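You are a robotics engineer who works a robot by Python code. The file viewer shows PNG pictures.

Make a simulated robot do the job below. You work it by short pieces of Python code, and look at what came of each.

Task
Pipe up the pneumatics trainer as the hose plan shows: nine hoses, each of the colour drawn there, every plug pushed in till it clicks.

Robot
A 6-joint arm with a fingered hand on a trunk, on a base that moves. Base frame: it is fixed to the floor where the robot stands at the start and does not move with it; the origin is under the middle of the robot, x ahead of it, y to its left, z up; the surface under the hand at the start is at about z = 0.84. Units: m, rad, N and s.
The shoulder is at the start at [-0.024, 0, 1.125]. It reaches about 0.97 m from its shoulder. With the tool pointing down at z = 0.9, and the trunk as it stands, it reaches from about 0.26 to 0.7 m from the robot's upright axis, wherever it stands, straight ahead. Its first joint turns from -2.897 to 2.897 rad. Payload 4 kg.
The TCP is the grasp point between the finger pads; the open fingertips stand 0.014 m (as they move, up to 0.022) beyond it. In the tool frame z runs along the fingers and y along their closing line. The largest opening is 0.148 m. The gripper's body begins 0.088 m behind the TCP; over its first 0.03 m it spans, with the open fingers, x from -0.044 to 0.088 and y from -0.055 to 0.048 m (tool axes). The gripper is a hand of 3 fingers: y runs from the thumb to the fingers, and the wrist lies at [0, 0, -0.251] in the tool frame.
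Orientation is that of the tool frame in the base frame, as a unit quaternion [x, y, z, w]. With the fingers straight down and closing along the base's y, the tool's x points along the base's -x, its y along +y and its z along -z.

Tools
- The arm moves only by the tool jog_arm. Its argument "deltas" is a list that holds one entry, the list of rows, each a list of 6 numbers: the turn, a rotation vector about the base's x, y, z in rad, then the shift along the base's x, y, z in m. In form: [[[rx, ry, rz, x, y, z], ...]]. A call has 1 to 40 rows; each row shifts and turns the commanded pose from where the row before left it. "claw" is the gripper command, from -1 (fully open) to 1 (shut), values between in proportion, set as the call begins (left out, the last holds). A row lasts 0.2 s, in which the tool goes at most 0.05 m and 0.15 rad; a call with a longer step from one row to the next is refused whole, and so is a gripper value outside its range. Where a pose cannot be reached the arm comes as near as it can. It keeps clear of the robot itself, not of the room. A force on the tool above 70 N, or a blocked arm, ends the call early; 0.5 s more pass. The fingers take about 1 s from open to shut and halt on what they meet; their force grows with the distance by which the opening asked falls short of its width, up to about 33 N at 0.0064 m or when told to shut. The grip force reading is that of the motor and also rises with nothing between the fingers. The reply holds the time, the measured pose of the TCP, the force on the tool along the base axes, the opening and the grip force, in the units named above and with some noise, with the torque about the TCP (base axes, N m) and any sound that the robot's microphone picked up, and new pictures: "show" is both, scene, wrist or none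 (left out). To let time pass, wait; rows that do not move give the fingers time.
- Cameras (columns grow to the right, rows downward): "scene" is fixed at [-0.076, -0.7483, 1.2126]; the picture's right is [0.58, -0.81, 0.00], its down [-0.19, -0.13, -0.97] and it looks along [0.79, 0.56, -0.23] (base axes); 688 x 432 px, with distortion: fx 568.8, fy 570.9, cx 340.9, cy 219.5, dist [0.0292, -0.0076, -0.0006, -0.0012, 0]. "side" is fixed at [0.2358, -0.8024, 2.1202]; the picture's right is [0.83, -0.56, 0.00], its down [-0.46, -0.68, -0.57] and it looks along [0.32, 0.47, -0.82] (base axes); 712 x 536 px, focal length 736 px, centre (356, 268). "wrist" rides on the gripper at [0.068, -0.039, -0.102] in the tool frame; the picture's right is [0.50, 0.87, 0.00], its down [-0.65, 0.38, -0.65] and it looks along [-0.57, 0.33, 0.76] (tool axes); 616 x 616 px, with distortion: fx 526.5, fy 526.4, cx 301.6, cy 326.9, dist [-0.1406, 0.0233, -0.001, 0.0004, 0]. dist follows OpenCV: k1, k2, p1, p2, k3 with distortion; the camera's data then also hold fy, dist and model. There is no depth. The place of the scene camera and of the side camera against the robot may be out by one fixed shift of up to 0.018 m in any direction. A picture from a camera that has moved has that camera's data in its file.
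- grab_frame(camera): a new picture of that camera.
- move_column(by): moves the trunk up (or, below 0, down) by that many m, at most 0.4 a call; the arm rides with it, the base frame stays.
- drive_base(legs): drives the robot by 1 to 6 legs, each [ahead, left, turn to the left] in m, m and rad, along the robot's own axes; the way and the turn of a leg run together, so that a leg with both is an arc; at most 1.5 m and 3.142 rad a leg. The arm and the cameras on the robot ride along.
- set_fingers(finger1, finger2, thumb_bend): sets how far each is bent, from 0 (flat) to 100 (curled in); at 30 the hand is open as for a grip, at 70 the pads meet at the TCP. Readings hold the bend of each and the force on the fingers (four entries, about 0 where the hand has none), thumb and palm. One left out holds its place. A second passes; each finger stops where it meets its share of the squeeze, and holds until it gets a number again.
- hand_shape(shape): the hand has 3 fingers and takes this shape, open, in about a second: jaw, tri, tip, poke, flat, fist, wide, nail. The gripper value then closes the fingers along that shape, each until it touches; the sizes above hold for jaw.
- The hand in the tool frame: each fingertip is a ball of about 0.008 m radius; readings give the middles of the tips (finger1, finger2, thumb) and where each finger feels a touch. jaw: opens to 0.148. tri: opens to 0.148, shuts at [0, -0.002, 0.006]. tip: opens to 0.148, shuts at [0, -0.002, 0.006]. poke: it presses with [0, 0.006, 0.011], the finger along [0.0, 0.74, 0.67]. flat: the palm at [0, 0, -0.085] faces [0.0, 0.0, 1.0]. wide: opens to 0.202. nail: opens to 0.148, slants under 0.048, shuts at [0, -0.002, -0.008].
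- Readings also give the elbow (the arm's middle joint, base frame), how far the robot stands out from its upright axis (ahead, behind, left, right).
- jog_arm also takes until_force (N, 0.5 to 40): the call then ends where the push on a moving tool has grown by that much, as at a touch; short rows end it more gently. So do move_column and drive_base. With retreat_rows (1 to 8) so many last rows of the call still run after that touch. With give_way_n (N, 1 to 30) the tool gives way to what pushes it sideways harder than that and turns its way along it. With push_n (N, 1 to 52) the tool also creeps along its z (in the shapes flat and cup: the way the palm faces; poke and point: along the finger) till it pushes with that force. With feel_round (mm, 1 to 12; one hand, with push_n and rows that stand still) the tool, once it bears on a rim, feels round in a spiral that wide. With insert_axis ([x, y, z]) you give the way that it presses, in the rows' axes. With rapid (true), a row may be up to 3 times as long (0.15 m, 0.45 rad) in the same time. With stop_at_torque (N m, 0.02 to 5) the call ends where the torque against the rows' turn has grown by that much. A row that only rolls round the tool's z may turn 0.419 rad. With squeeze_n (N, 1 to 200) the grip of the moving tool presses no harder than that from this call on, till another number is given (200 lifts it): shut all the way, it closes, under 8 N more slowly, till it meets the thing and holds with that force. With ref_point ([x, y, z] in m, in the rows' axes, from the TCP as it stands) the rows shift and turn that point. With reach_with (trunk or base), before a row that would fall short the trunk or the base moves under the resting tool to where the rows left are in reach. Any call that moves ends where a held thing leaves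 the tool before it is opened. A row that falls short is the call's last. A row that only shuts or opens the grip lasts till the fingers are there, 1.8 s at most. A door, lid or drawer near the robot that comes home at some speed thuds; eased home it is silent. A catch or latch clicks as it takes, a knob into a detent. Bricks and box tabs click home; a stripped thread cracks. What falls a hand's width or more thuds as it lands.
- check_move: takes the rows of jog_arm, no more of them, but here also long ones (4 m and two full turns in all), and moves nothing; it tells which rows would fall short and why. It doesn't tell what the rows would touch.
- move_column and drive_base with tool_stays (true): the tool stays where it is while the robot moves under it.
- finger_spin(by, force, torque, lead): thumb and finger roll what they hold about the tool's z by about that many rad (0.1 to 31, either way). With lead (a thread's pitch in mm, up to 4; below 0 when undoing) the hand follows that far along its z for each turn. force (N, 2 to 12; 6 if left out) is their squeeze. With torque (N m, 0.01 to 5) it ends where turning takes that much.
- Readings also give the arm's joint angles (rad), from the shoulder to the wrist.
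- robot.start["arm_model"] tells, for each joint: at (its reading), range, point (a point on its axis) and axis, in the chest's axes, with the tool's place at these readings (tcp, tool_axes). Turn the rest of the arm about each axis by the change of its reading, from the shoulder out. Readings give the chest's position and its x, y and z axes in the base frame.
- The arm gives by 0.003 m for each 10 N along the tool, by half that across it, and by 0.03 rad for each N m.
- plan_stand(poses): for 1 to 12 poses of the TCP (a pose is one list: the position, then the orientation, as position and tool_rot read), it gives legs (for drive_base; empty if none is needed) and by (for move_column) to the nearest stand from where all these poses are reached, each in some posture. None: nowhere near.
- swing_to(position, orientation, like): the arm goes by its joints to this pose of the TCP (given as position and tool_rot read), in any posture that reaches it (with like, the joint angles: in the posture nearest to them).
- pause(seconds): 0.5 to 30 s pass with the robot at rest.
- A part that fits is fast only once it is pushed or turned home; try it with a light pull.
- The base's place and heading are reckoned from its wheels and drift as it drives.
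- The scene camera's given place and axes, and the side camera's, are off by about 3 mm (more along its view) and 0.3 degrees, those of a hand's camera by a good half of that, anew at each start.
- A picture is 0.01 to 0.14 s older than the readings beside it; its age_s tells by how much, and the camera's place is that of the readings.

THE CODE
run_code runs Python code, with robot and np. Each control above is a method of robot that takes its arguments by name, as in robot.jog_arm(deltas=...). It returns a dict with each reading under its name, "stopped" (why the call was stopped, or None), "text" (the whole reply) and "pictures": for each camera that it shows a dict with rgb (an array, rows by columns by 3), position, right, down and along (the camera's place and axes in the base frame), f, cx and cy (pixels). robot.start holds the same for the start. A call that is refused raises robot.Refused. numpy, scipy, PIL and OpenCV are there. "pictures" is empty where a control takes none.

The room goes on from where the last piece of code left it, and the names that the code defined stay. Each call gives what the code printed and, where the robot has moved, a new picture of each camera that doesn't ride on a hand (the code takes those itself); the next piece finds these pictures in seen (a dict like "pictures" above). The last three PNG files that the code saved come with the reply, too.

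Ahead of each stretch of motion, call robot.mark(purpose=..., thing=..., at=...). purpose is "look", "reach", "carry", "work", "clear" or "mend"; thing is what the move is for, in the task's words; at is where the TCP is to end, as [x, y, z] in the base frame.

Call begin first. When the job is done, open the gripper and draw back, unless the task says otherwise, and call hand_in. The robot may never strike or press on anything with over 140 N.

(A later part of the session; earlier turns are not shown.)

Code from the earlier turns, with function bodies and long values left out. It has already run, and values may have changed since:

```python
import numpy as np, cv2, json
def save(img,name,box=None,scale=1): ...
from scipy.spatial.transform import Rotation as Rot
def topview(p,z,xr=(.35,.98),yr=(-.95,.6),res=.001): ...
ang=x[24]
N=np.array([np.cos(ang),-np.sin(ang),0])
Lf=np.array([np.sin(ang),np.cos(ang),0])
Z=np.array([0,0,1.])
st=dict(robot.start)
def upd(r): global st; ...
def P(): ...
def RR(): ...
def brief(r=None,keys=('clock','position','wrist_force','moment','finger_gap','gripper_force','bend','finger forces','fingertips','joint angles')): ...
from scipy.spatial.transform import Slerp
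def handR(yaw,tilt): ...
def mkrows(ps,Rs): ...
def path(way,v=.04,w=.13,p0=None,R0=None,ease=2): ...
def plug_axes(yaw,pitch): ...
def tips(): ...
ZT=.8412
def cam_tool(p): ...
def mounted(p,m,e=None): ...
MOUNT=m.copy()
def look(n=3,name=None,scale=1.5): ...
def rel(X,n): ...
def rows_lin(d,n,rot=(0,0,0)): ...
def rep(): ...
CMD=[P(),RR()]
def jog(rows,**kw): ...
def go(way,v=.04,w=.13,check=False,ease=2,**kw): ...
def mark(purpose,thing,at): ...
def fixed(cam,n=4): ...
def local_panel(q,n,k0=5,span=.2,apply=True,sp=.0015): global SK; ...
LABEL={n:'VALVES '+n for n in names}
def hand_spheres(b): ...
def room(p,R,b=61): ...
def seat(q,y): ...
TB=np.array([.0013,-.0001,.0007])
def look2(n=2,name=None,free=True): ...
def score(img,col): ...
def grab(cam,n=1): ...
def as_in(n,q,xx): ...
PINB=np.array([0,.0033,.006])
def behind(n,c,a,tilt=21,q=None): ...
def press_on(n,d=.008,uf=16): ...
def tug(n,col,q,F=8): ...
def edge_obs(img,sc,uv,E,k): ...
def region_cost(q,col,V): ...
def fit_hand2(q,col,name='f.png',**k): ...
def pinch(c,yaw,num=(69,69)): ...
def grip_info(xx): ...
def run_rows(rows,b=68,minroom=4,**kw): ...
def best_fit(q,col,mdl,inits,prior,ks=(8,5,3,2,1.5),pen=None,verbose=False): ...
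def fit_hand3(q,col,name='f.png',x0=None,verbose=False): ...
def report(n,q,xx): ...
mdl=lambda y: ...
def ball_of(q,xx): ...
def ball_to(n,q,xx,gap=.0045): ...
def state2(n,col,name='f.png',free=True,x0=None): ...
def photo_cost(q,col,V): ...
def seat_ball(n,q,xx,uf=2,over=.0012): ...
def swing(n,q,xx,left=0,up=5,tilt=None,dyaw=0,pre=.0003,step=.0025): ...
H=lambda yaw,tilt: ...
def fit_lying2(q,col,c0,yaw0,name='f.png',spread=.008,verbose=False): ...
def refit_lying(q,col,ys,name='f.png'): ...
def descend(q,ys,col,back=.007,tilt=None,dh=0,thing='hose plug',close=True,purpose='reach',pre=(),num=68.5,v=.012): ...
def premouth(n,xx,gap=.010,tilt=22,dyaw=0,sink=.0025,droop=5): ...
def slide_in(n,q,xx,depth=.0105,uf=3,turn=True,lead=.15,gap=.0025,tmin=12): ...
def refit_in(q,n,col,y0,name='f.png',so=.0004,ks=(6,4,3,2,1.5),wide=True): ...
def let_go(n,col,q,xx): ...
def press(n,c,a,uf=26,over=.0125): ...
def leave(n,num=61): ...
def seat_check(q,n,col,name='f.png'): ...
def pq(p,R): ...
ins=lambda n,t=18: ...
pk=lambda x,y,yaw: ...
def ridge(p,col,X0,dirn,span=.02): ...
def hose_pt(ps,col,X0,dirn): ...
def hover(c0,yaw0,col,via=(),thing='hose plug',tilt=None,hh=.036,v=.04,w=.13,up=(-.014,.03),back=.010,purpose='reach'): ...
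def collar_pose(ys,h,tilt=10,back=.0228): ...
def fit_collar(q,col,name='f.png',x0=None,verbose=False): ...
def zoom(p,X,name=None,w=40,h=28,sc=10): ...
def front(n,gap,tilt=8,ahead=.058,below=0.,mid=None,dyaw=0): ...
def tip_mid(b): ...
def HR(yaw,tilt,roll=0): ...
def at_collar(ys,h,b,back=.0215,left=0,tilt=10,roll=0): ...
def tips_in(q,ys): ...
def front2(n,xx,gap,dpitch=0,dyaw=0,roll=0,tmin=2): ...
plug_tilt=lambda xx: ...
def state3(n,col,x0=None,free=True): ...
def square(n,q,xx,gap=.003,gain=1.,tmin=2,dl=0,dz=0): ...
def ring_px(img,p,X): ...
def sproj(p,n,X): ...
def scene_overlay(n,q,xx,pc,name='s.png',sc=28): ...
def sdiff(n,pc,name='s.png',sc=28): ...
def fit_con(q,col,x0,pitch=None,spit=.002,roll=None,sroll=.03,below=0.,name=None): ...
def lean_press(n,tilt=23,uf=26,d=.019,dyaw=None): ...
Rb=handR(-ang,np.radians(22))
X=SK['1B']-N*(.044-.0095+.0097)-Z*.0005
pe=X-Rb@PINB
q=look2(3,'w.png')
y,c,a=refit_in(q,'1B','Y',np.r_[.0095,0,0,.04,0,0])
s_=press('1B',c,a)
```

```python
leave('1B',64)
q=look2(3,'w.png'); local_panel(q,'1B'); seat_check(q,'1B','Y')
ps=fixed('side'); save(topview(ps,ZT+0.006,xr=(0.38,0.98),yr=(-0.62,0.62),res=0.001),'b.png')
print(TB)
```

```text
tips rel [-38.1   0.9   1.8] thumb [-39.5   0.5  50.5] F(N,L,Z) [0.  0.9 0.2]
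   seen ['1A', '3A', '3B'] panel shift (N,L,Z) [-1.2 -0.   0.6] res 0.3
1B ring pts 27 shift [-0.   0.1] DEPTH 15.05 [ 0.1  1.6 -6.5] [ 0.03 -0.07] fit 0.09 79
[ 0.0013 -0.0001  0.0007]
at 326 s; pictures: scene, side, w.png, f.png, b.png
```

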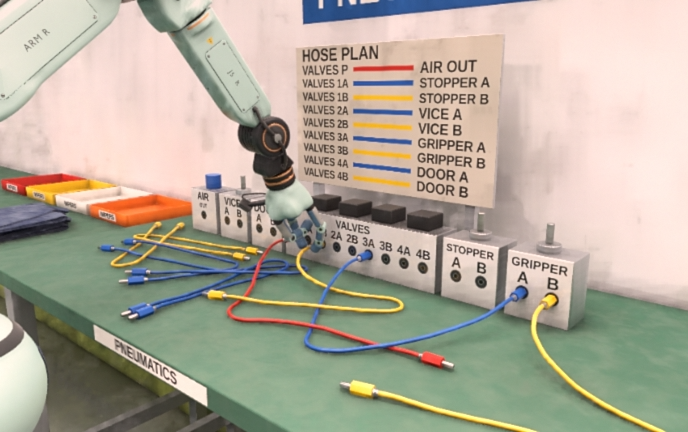

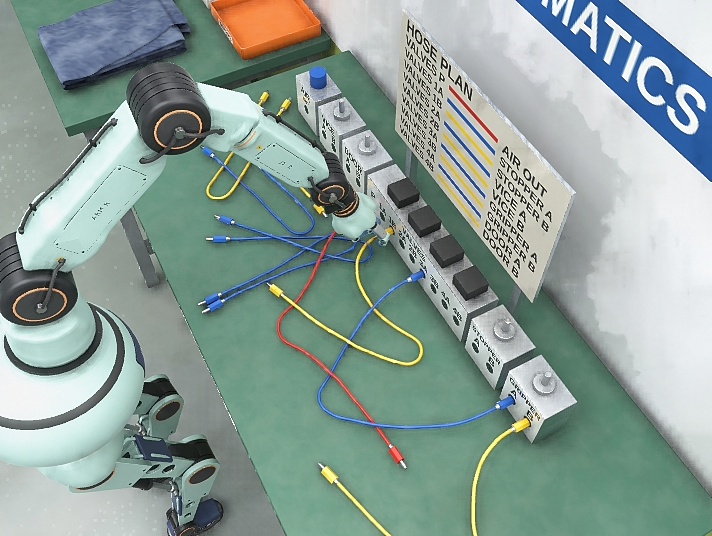

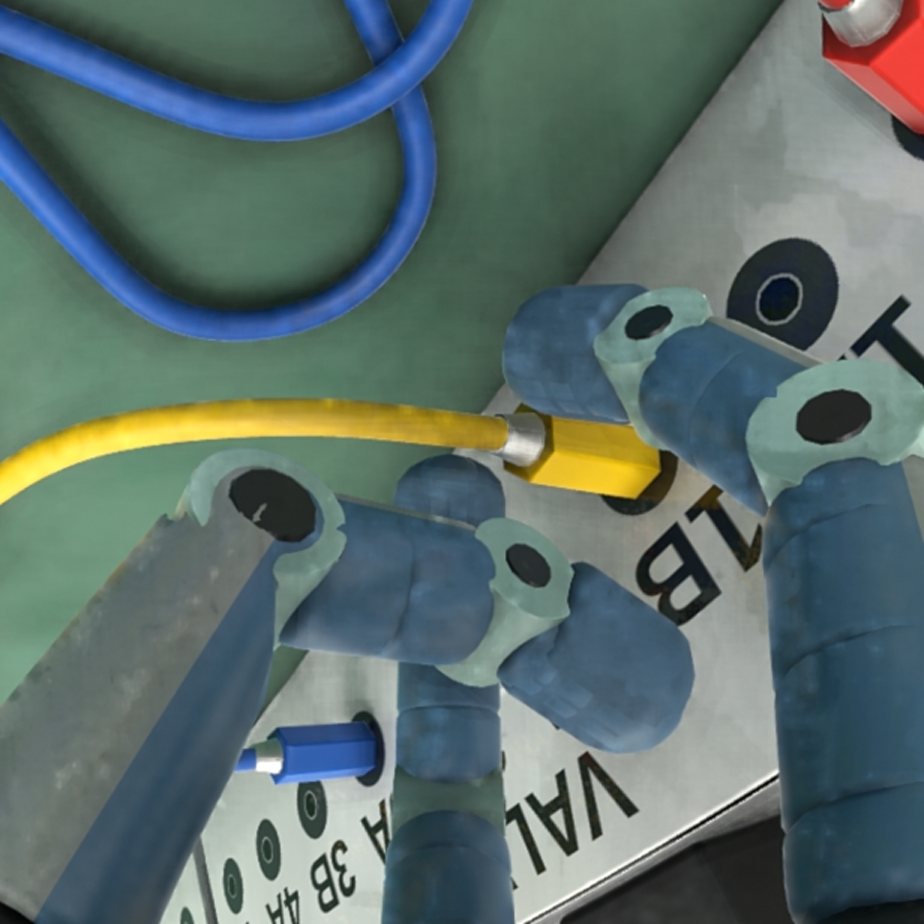

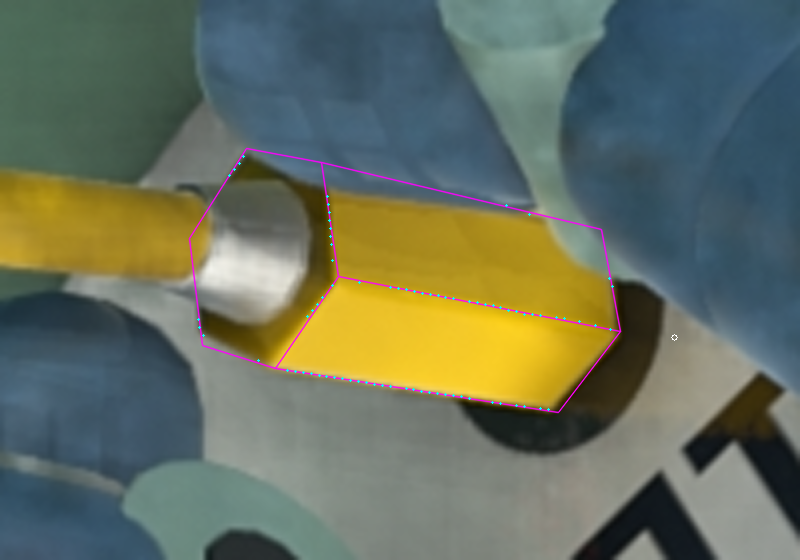

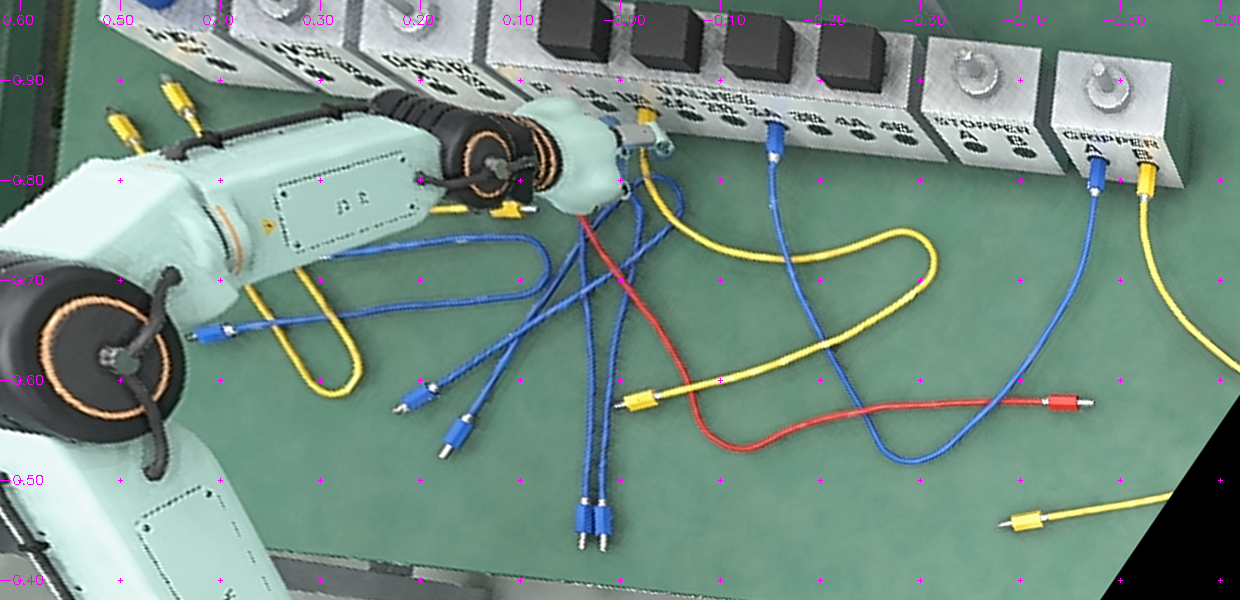

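```python
GRIPS={'N':(np.eye(3),[0,1,2]),'M':(np.array([[-.5,-.8660254,0],[.8660254,-.5,0],[0,0,1]]),[1,2,0])}
GM,ORD=GRIPS['N']; FN=['finger1','finger2','thumb_bend']; RAW=[st]
def upd(r):
    global st
    RAW[0]=r; v=dict(r)
    v['tool_rot']=Rot.from_matrix(Rot.from_quat(r['tool_rot']).as_matrix()@GM).as_quat().tolist()
    if 'fingertips' in r: v['fingertips']=(np.array(r['fingertips'])[ORD]@GM).round(4).tolist()
    if 'bend' in r: v['bend']=[r['bend'][i] for i in ORD]
    st=v; return v
def use(g):
    global GM,ORD
    CMD[1]=CMD[1]@GM.T@GRIPS[g][0]; GM,ORD=GRIPS[g]; upd(RAW[0])
def fing(a,b=None,c=None):
    kw={FN[ORD[0]]:a,FN[ORD[1]]:a if b is None else b}
    if c is not None: kw[FN[ORD[2]]]=c
    return upd(robot.set_fingers(**kw))
def cal(p):
    q=mounted(p,MOUNT); q['T'],R=cam_tool(p); q['Rt']=R@GM; q['Rreal']=R; return q
def look2(n=2,name=None,free=True):
    q=look(n,name); b=q['Rreal']@TB; src=[P(),q['T']-b]+([CMD[0]] if free else [])
    B=np.mean(src,0); d=B+b-q['T']; q['position']=q['position']+d; q['T']=q['T']+d; q['B']=B
    return q
_hs=hand_spheres
def hand_spheres(b,_hs=_hs):
    h=_hs(b); h[-1,:3]=h[-1,:3]@GM; return h
def behind(n,c,a,tilt=22,q=None):
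    Rb=handR(-ang+np.clip(np.arcsin(a@Lf)*.5,-.15,.15)*(abs(a@Lf)>.12),np.radians(tilt)); X=c-a*.0237-Z*.0005
    off=(CMD[0]-q['B']) if q is not None else 0*Z
    pe=X-Rb@PINB+off*.5; t0=CMD[0]+CMD[1]@PINB
    Xm=X+a*.0025+Z*max(.006,(t0-X)[2]-.003)
    way=[(Xm-Rb@PINB+off*.5,Rb),(pe,Rb)] if (t0-X)@a>.006 else [(pe,Rb)]; print('   room',[room(*w_,65)[0] for w_ in way])
    mark('work','plug into '+LABEL[n],pe)
    go(way,v=.011,w=.08,ease=1); fing(71); rep()
def leave(n,num=64):
    d=-.0425-rel(CMD[0]+CMD[1]@PINB,n)[0]; mark('clear','plug in '+LABEL[n],CMD[0]+N*d)
    r=jog(rows_lin(N*d,3))
    if r['stopped']:
        print(r['stopped']); d=-.0425-rel(CMD[0]+CMD[1]@PINB,n)[0]
        if d<-.005: jog(rows_lin(N*d,1))
    if 'heard' in r['text']: print([l for l in r['text'].split('\n') if 'heard' in l])
    fing(num); rep()
def reach_test(poses,G=None):
    """poses: (pos,R) in the grip frame G, passed in order from the commanded pose"""
    G=GM if G is None else G; ps_=[CMD[0]]+[np.array(p_,float) for p_,_ in poses]; Rs=[CMD[1]@GM.T]+[R_@G.T for _,R_ in poses]
    print(robot.check_move(deltas=[mkrows(ps_,Rs)])['text'])
GMM=GRIPS['M'][0]; print(np.linalg.det(GMM), (CMD[1]@GMM)[:,1])
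seq=[([.72,-.03,.93],H(-126-30,10)),([.62,-.03,.92],H(150,8)),([.58,-.04,.856],H(102,4)),([.55,-.05,.89],H(125,6)),([.47,-.16,.9],H(175,8)),([.45,-.32,.9],H(225,8)),([.52,-.46,.9],H(280,8)),([.66,-.45,.9],H(335,10)),([.75,-.41,.888],H(354,10)),([.785,-.412,.888],H(354,23))]
reach_test(seq,GMM)
```

```text
0.9999999934451598 [-0.553  -0.81   -0.1954]
every row is in reach
fingertips at the last pose, as now bent (base frame): [[0.768, -0.41, 0.874], [0.796, -0.396, 0.885], [0.759, -0.384, 0.917]]
at 326 s; pictures: scene, side
```

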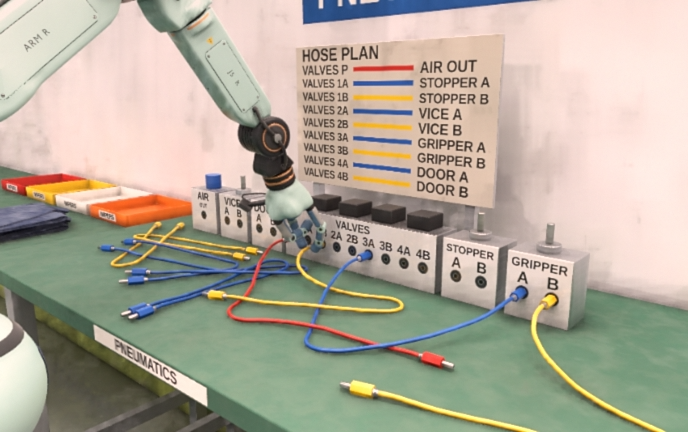

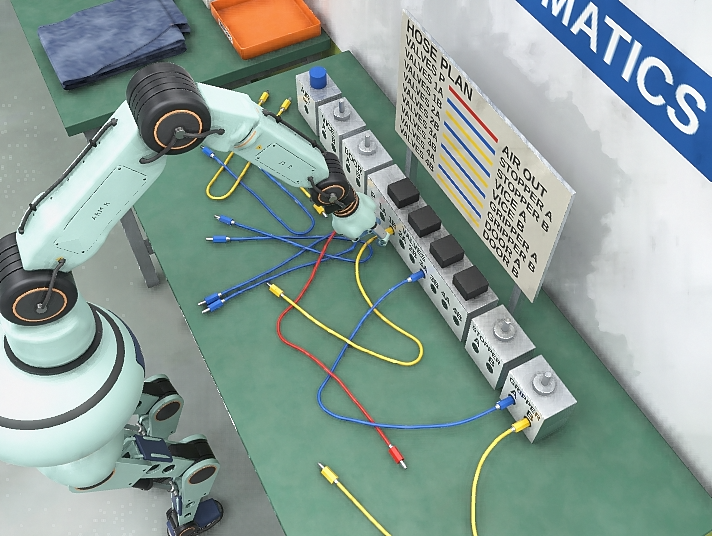

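```python
use('M')
c0=np.array([.577,-.021,ZT+.0075]); ys=np.r_[c0,np.radians(102),0,0]
g,Rg=at_collar(ys,.040,63,back=.012,tilt=5)
sl=Slerp([0,1],Rot.from_matrix([CMD[1],Rg]))
way=[(CMD[0]-N*.016+Z*.028,CMD[1]),(np.array([.72,-.04,.935]),sl(.4).as_matrix()),(np.array([.62,-.04,.915]),sl(.85).as_matrix()),(g,Rg)]
mark('reach','yellow hose plug',g)
rows=path(way,.04,.14,p0=CMD[0],R0=CMD[1]); print(len(rows),robot.check_move(deltas=[rows])['text'].split('\n')[0])
r=jog(rows); brief()
fing(63,63,60); brief(keys=('bend','fingertips','finger forces'))
upd(robot.set_fingers(finger1=100)); brief(keys=('clock','bend','fingertips','finger forces'))
q=look2(3,'w.png'); y=fit_lying2(q,'Y',c0,ys[3]); tips_in(q,y)
```

```text
20 every row is in reach
stopped: None | clock: 330.3 | position: [0.5815, -0.0434, 0.8852] | wrist_force: [-0.5, 0.4, 0.0] | moment: [-0.01, -0.01, 0.0] | finger_gap: 0.0366 | gripper_force: 0.0 | bend: [64.0, 100.0, 64.0] | finger forces: [0.1, 0.0, 0.0, 0.0, 0.0, 0.0] | fingertips: [[0.0162, 0.0089, 0.0056], [0.0244, -0.0149, -0.039], [0.0011, -0.0198, 0.006]] | joint angles: [0.29, 0.408, 0.0, 2.149, 0.236, 0.51, 1.916]
  >> ["joints allow a turn about the tool's z of: [1.047, -4.887]"]
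stopped: None | bend: [63.0, 63.0, 60.0] | fingertips: [[0.0184, 0.0095, 0.0058], [-0.0172, 0.0098, 0.006], [-0.0003, -0.0266, 0.0052]] | finger forces: [0.0, 0.0, 0.1, 0.1, 0.1, 0.0]
  >> ['mean force: [0.07, 0.17, 0.12]']
stopped: None | clock: 332.8 | bend: [63.0, 64.0, 93.0] | fingertips: [[0.0184, 0.0095, 0.0058], [-0.0182, 0.0109, 0.0063], [0.0004, 0.0223, -0.03]] | finger forces: [0.1, 0.1, 0.0, 0.0, 0.0, 0.0]
  >> ['mean force: [0.29, -0.03, 0.08]']
plug [ 0.5772 -0.0233  0.8452] height 4.0 yaw,pitch,roll [102.7  -1.2   2.8] fit 0.11 63 cost 507
   tips (along,left,height) [[-10.3, 18.2, 39.4], [-9.2, -18.4, 39.1]]
at 333 s; pictures: scene, side, w.png, f.png
```

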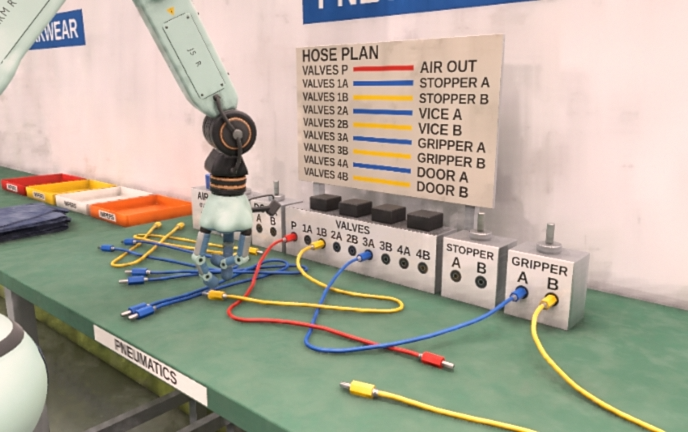

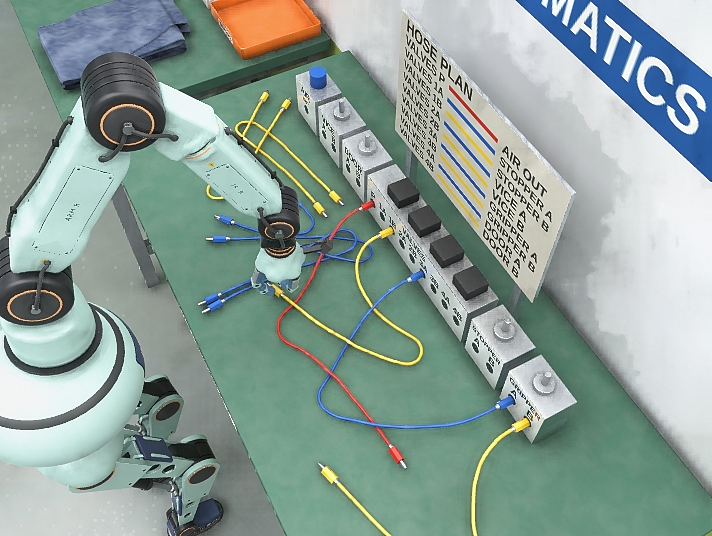

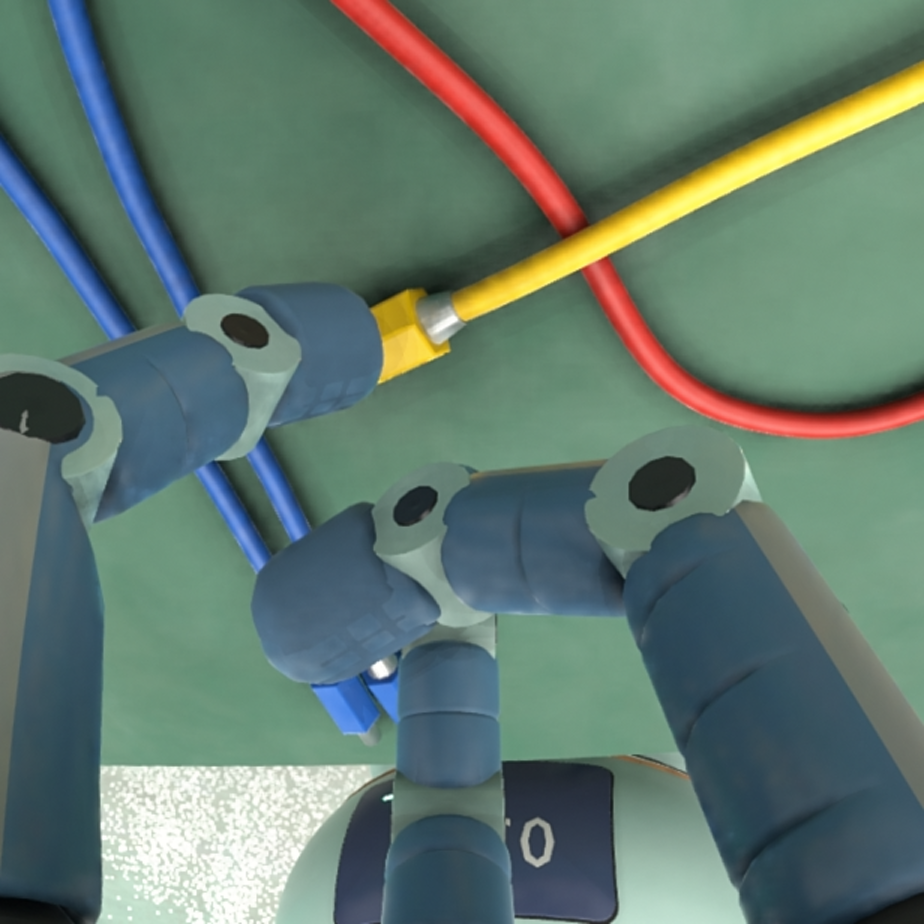

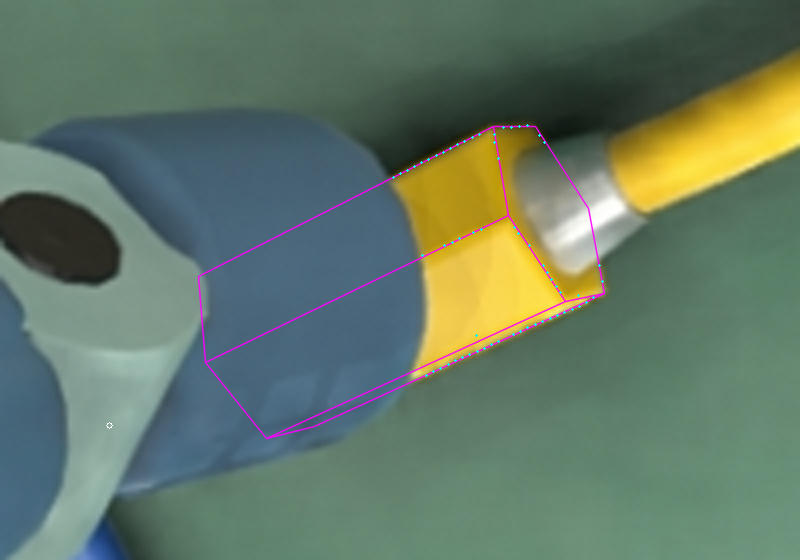

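```python
def go_down(q,ys,col,b=63,back=.0182,h=.0086,tilt=3,roll=0,left=0,thing='hose plug',purpose='reach',uf=3):
    g,Rg=at_collar(ys,h,b,back=back,left=left,tilt=tilt,roll=roll); off=(CMD[0]-q['B'])*.4
    mark(purpose,thing,g)
    go([(g+off+Z*.012,Rg),(g+off,Rg)],v=.005,w=.05,until_force=uf,ease=1); brief(keys=('clock','wrist_force','finger forces','bend'))
    q=look2(3,'w.png',free=False); y2=refit_lying(q,col,ys); return q,y2,tips_in(q,y2)
ys=seat(q,y)
q,y2,t_=go_down(q,ys,'Y',thing='yellow hose plug')
```

```text
seated [ 0.5791 -0.0246  0.8486] axis height 7.4
stopped: None | clock: 334.7 | wrist_force: [0.6, 0.5, -0.9] | finger forces: [0.1, 0.1, 0.0, 0.0, 0.0, 0.1] | bend: [63.0, 65.0, 100.0]
  >> ["joints allow a turn about the tool's z of: [1.047, -4.887]"]
   refit [579.  -23.4 848.6] free z off -1.0 [102.7  -1.1  -1.8] fit 0.05 88
   tips (along,left,height) [[-20.2, 19.7, 9.1], [-22.1, -11.0, 14.6]]
at 335 s; pictures: scene, side, w.png, f.png
```

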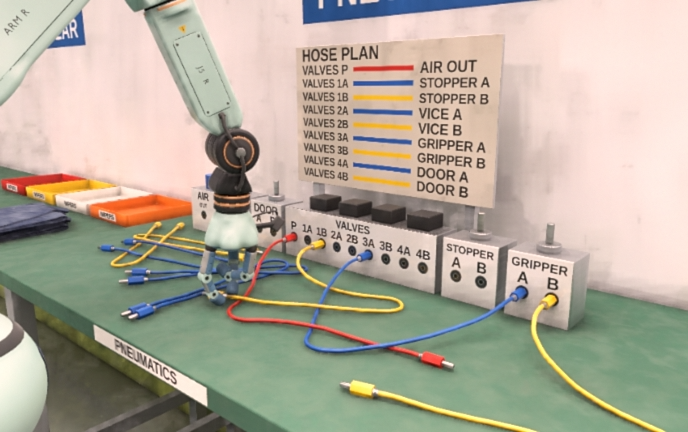

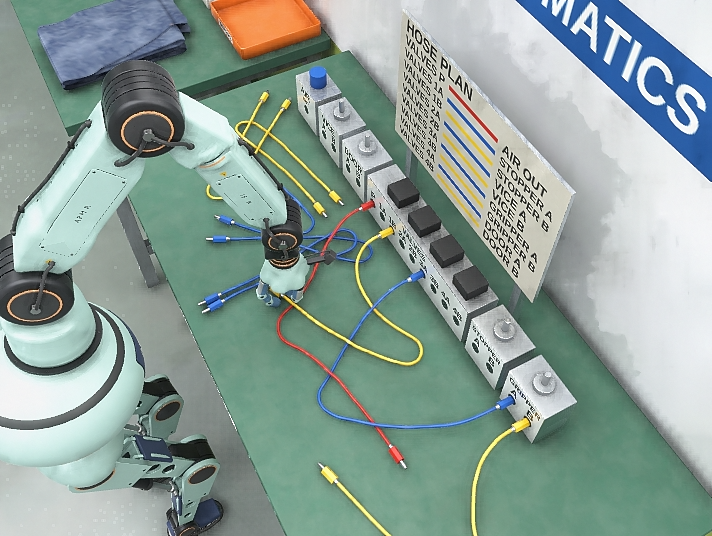

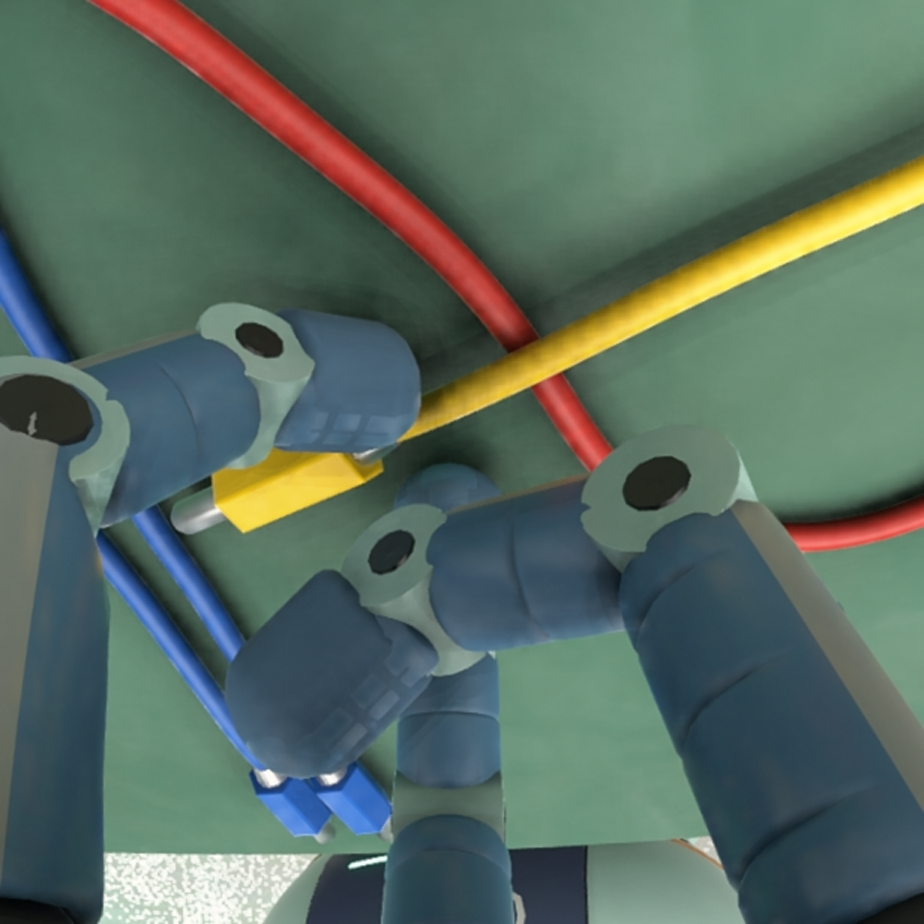

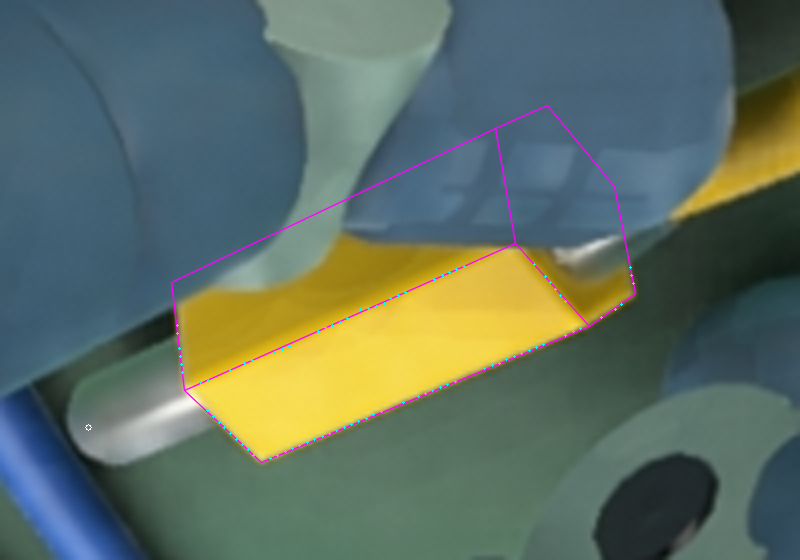

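```python
print(RAW[0]['text']); print(st['fingertips'])
pc=fixed('scene',6); zoom(pc,tips()[:2].mean(0)+Z*.02,'s.png',45,35,10);
```

```text
clock: 334.7
position: [0.5842, -0.0529, 0.8561]
tool_rot: [0.916, -0.401, -0.015, -0.022]
wrist_force: [0.6, 0.5, -0.9]
moment: [0.01, -0.03, -0.02]
finger_gap: 0.0336
gripper_force: 0.0
shape: fingers
bend: [100.0, 63.0, 65.0]
finger forces: [0.1, 0.1, 0.0, 0.0, 0.0, 0.1]
fingertips: [[-0.0188, -0.0111, -0.0446], [-0.0174, 0.0112, 0.0058], [-0.0007, -0.0146, 0.0004]]
joint angles: [0.293, 0.483, 0.0, 2.14, 0.208, 0.426, 1.923]
elbow: [0.4289, -0.0099, 1.4088]
joints allow a turn about the tool's z of: [1.047, -4.887]
trunk travel left (down, up): [-0.275, 0.042]
robot x, y, heading: [0.2126, 0.0503, -0.0]
stands out: [0.474, 0.278, 0.357, 0.26]
chest position: [0.1609, 0.0509, 1.1297]
chest axes: [[0.9912, 0.0063, -0.1322], [-0.0063, 1.0, 0.0], [0.1322, 0.0008, 0.9912]]
[[0.0184, 0.0095, 0.0058], [-0.0123, 0.0079, 0.0004], [-0.0002, 0.0218, -0.0446]]
at 335 s; pictures: s.png
```

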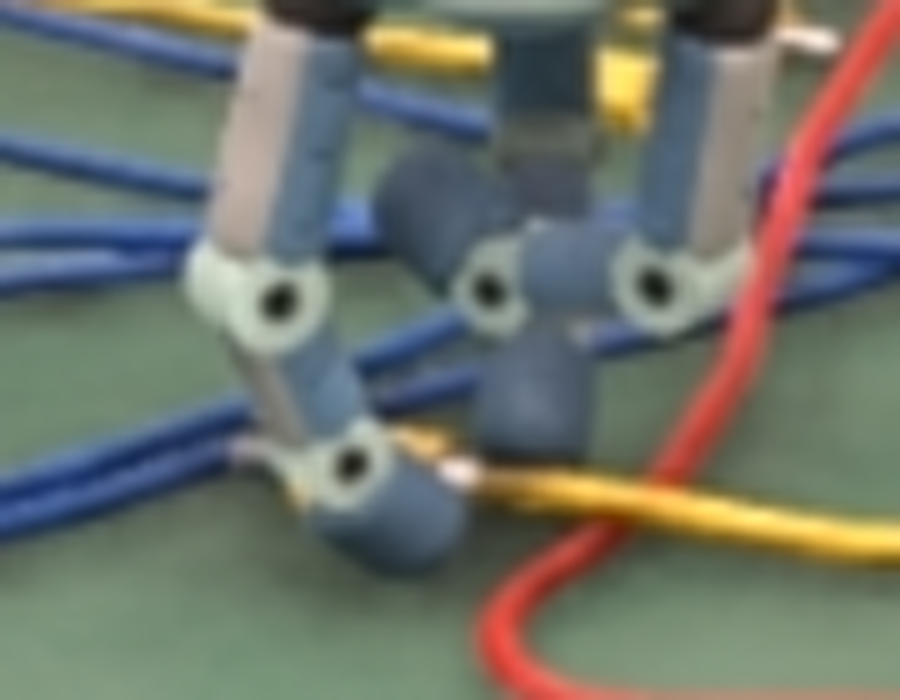

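```python
fing(66); brief(keys=('clock','wrist_force','bend','finger forces','fingertips'))
q=look2(3,'w.png',free=False); y2=refit_lying(q,'Y',y2); tips_in(q,y2)
```

```text
stopped: None | clock: 335.6 | wrist_force: [0.5, 0.2, 0.3] | bend: [66.0, 67.0, 100.0] | finger forces: [0.0, 0.1, 0.1, 0.0, 0.0, 0.0] | fingertips: [[0.0126, 0.0072, 0.0062], [-0.0078, 0.0037, -0.0003], [-0.0002, 0.0218, -0.0446]]
  >> ['mean force: [0.05, -0.13, 0.09]']
   refit [577.7 -23.8 848.6] free z off -2.7 [100.5   0.7  -2.1] fit 0.06 78
   tips (along,left,height) [[-22.8, 11.7, 8.7], [-25.9, -8.8, 15.1]]
at 336 s; pictures: scene, side, w.png, f.png
```

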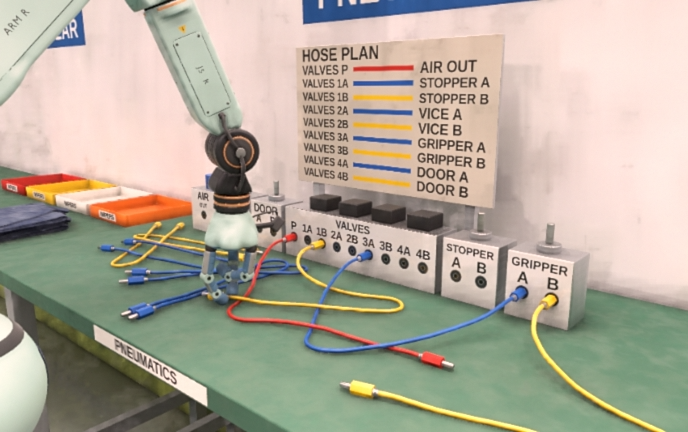

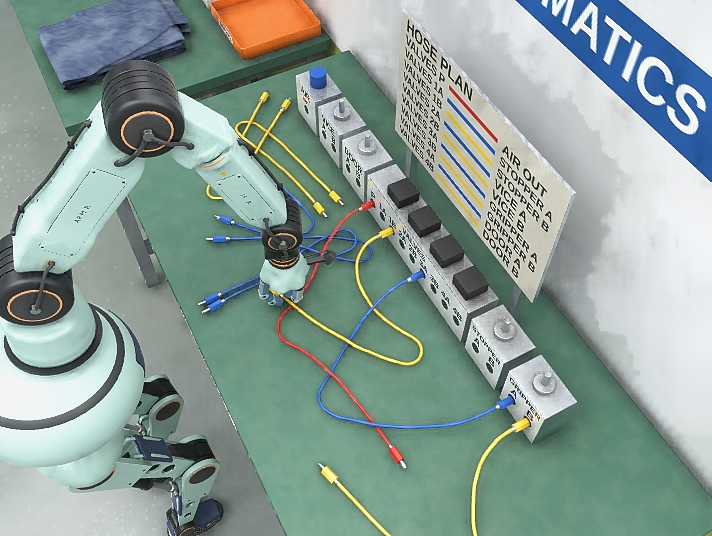

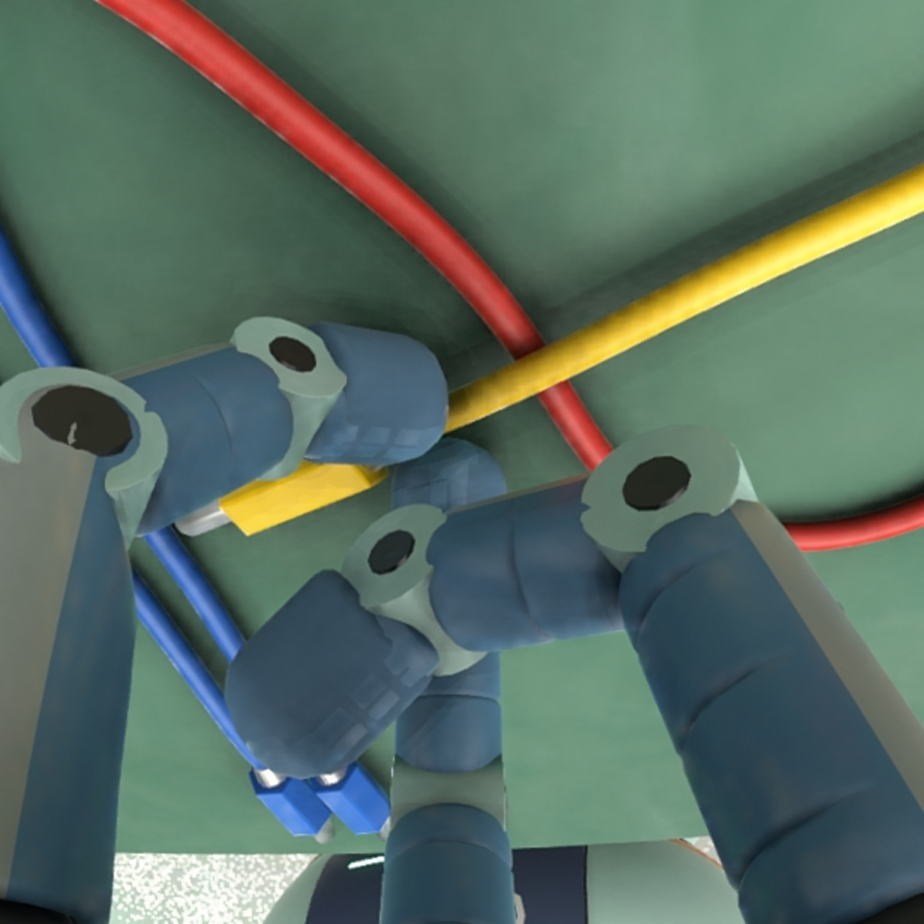

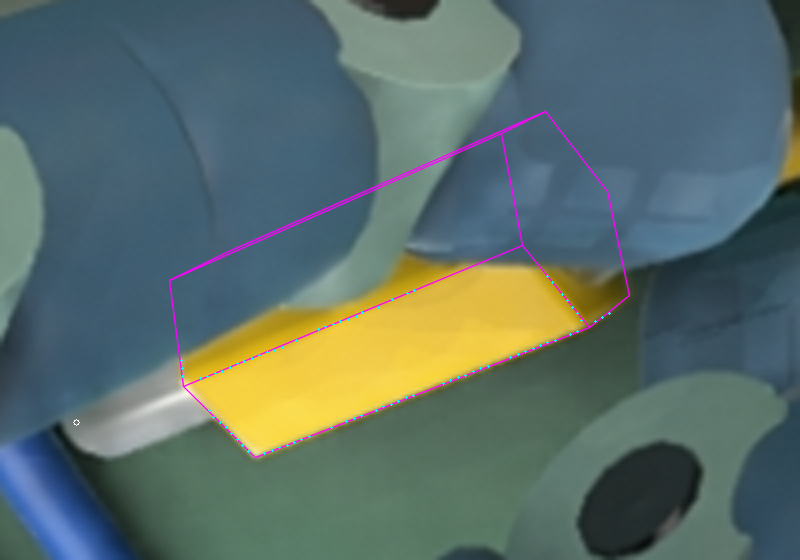

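```python
mark('mend','yellow hose plug',P())
upd(robot.set_fingers(thumb_bend=61)); brief(keys=('clock','wrist_force','bend','finger forces','fingertips'))
```

```text
stopped: None | clock: 336.5 | wrist_force: [0.9, 0.5, -0.2] | bend: [66.0, 63.0, 100.0] | finger forces: [0.0, 0.1, 0.1, 0.0, 0.1, 0.0] | fingertips: [[0.0126, 0.0072, 0.0062], [-0.015, 0.008, 0.0012], [-0.0002, 0.0218, -0.0446]]
  >> ['mean force: [0.19, 0.27, -0.06]']
at 337 s; pictures: scene, side
```

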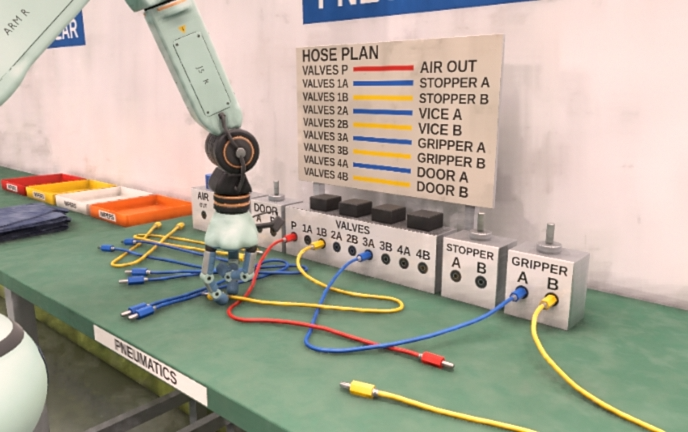

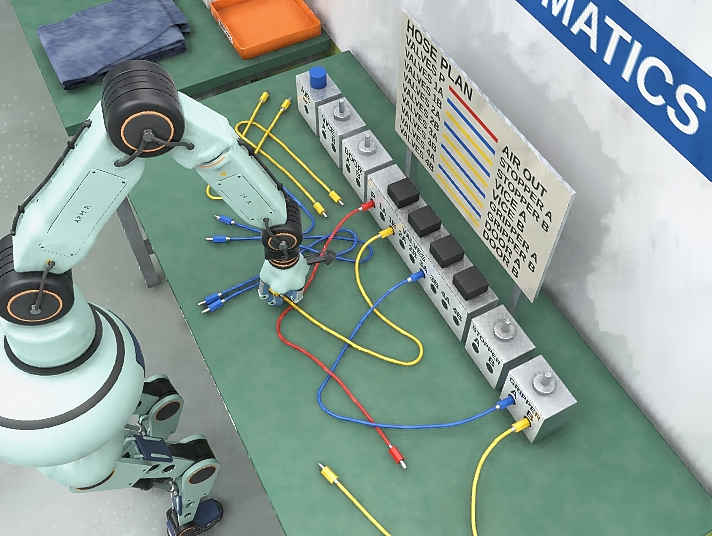

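```python
upd(robot.set_fingers(finger1=91,thumb_bend=65)); brief(keys=('clock','wrist_force','bend','finger forces','fingertips'))
q=look2(3,'w.png',free=False)
```

```text
stopped: None | clock: 337.4 | wrist_force: [-0.4, 0.3, 0.2] | bend: [66.0, 66.0, 91.0] | finger forces: [0.0, 0.0, 0.0, 0.0, 0.1, 0.1] | fingertips: [[0.0126, 0.0072, 0.0062], [-0.01, 0.0053, 0.0001], [0.0005, 0.0183, -0.0294]]
  >> ['mean force: [0.07, 0.02, -0.02]']
at 337 s; pictures: scene, side, w.png
```

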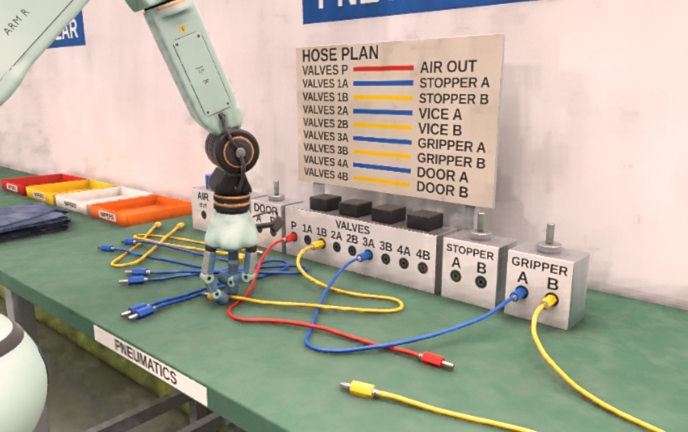

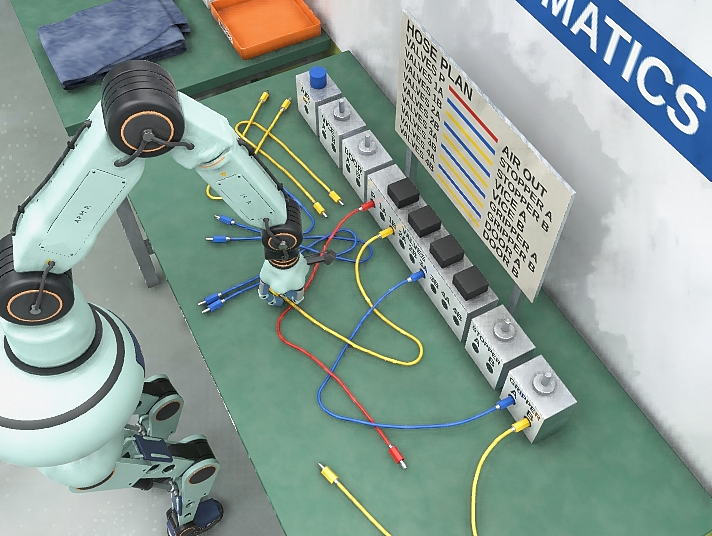

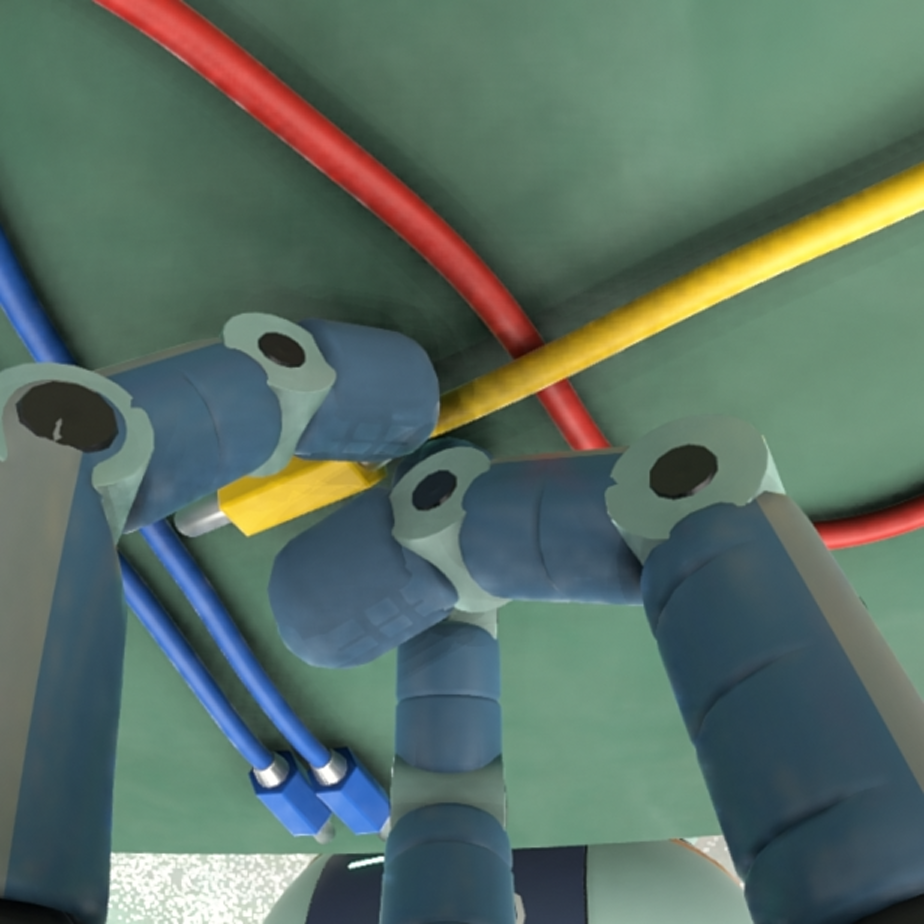

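```python
ys=y2.copy(); ys[:2]=[.5785,-.0238]; ys[3]=np.radians(102)
a,b,_=plug_axes(ys[3],0); mid=np.array(st['fingertips'])[:2].mean(0); Rg=HR(102,3,15)
g=np.r_[ys[:2],ZT+.0085]-a*.0212-Rg@mid+(CMD[0]-q['B'])*.4
mark('reach','yellow hose plug',g)
T0=CMD[0]+CMD[1]@mid; Rm=HR(102,3,9); pm=(T0+g+Rg@mid)/2+Z*.001-Rm@mid
go([(pm,Rm),(g,Rg)],v=.004,w=.08,until_force=3,ease=1); brief(keys=('clock','wrist_force','finger forces','bend','fingertips'))
q=look2(3,'w.png',free=False); y2=refit_lying(q,'Y',ys); t_=tips_in(q,y2)
```

```text
stopped: None | clock: 338.9 | wrist_force: [-0.5, 0.3, 0.8] | finger forces: [0.1, 0.3, 0.0, 0.1, 0.0, 0.0] | bend: [66.0, 66.0, 91.0] | fingertips: [[0.0136, 0.0087, 0.0061], [-0.01, 0.0053, 0.0001], [0.0005, 0.0183, -0.0294]]
  >> ["joints allow a turn about the tool's z of: [0.698, -5.236]"]
   refit [578.5 -24.1 848.6] free z off -1.8 [103.1  -1.5  -0.6] fit 0.08 70
   tips (along,left,height) [[-18.3, 12.5, 8.1], [-22.4, -11.7, 7.6]]
at 339 s; pictures: scene, side, w.png, f.png
```

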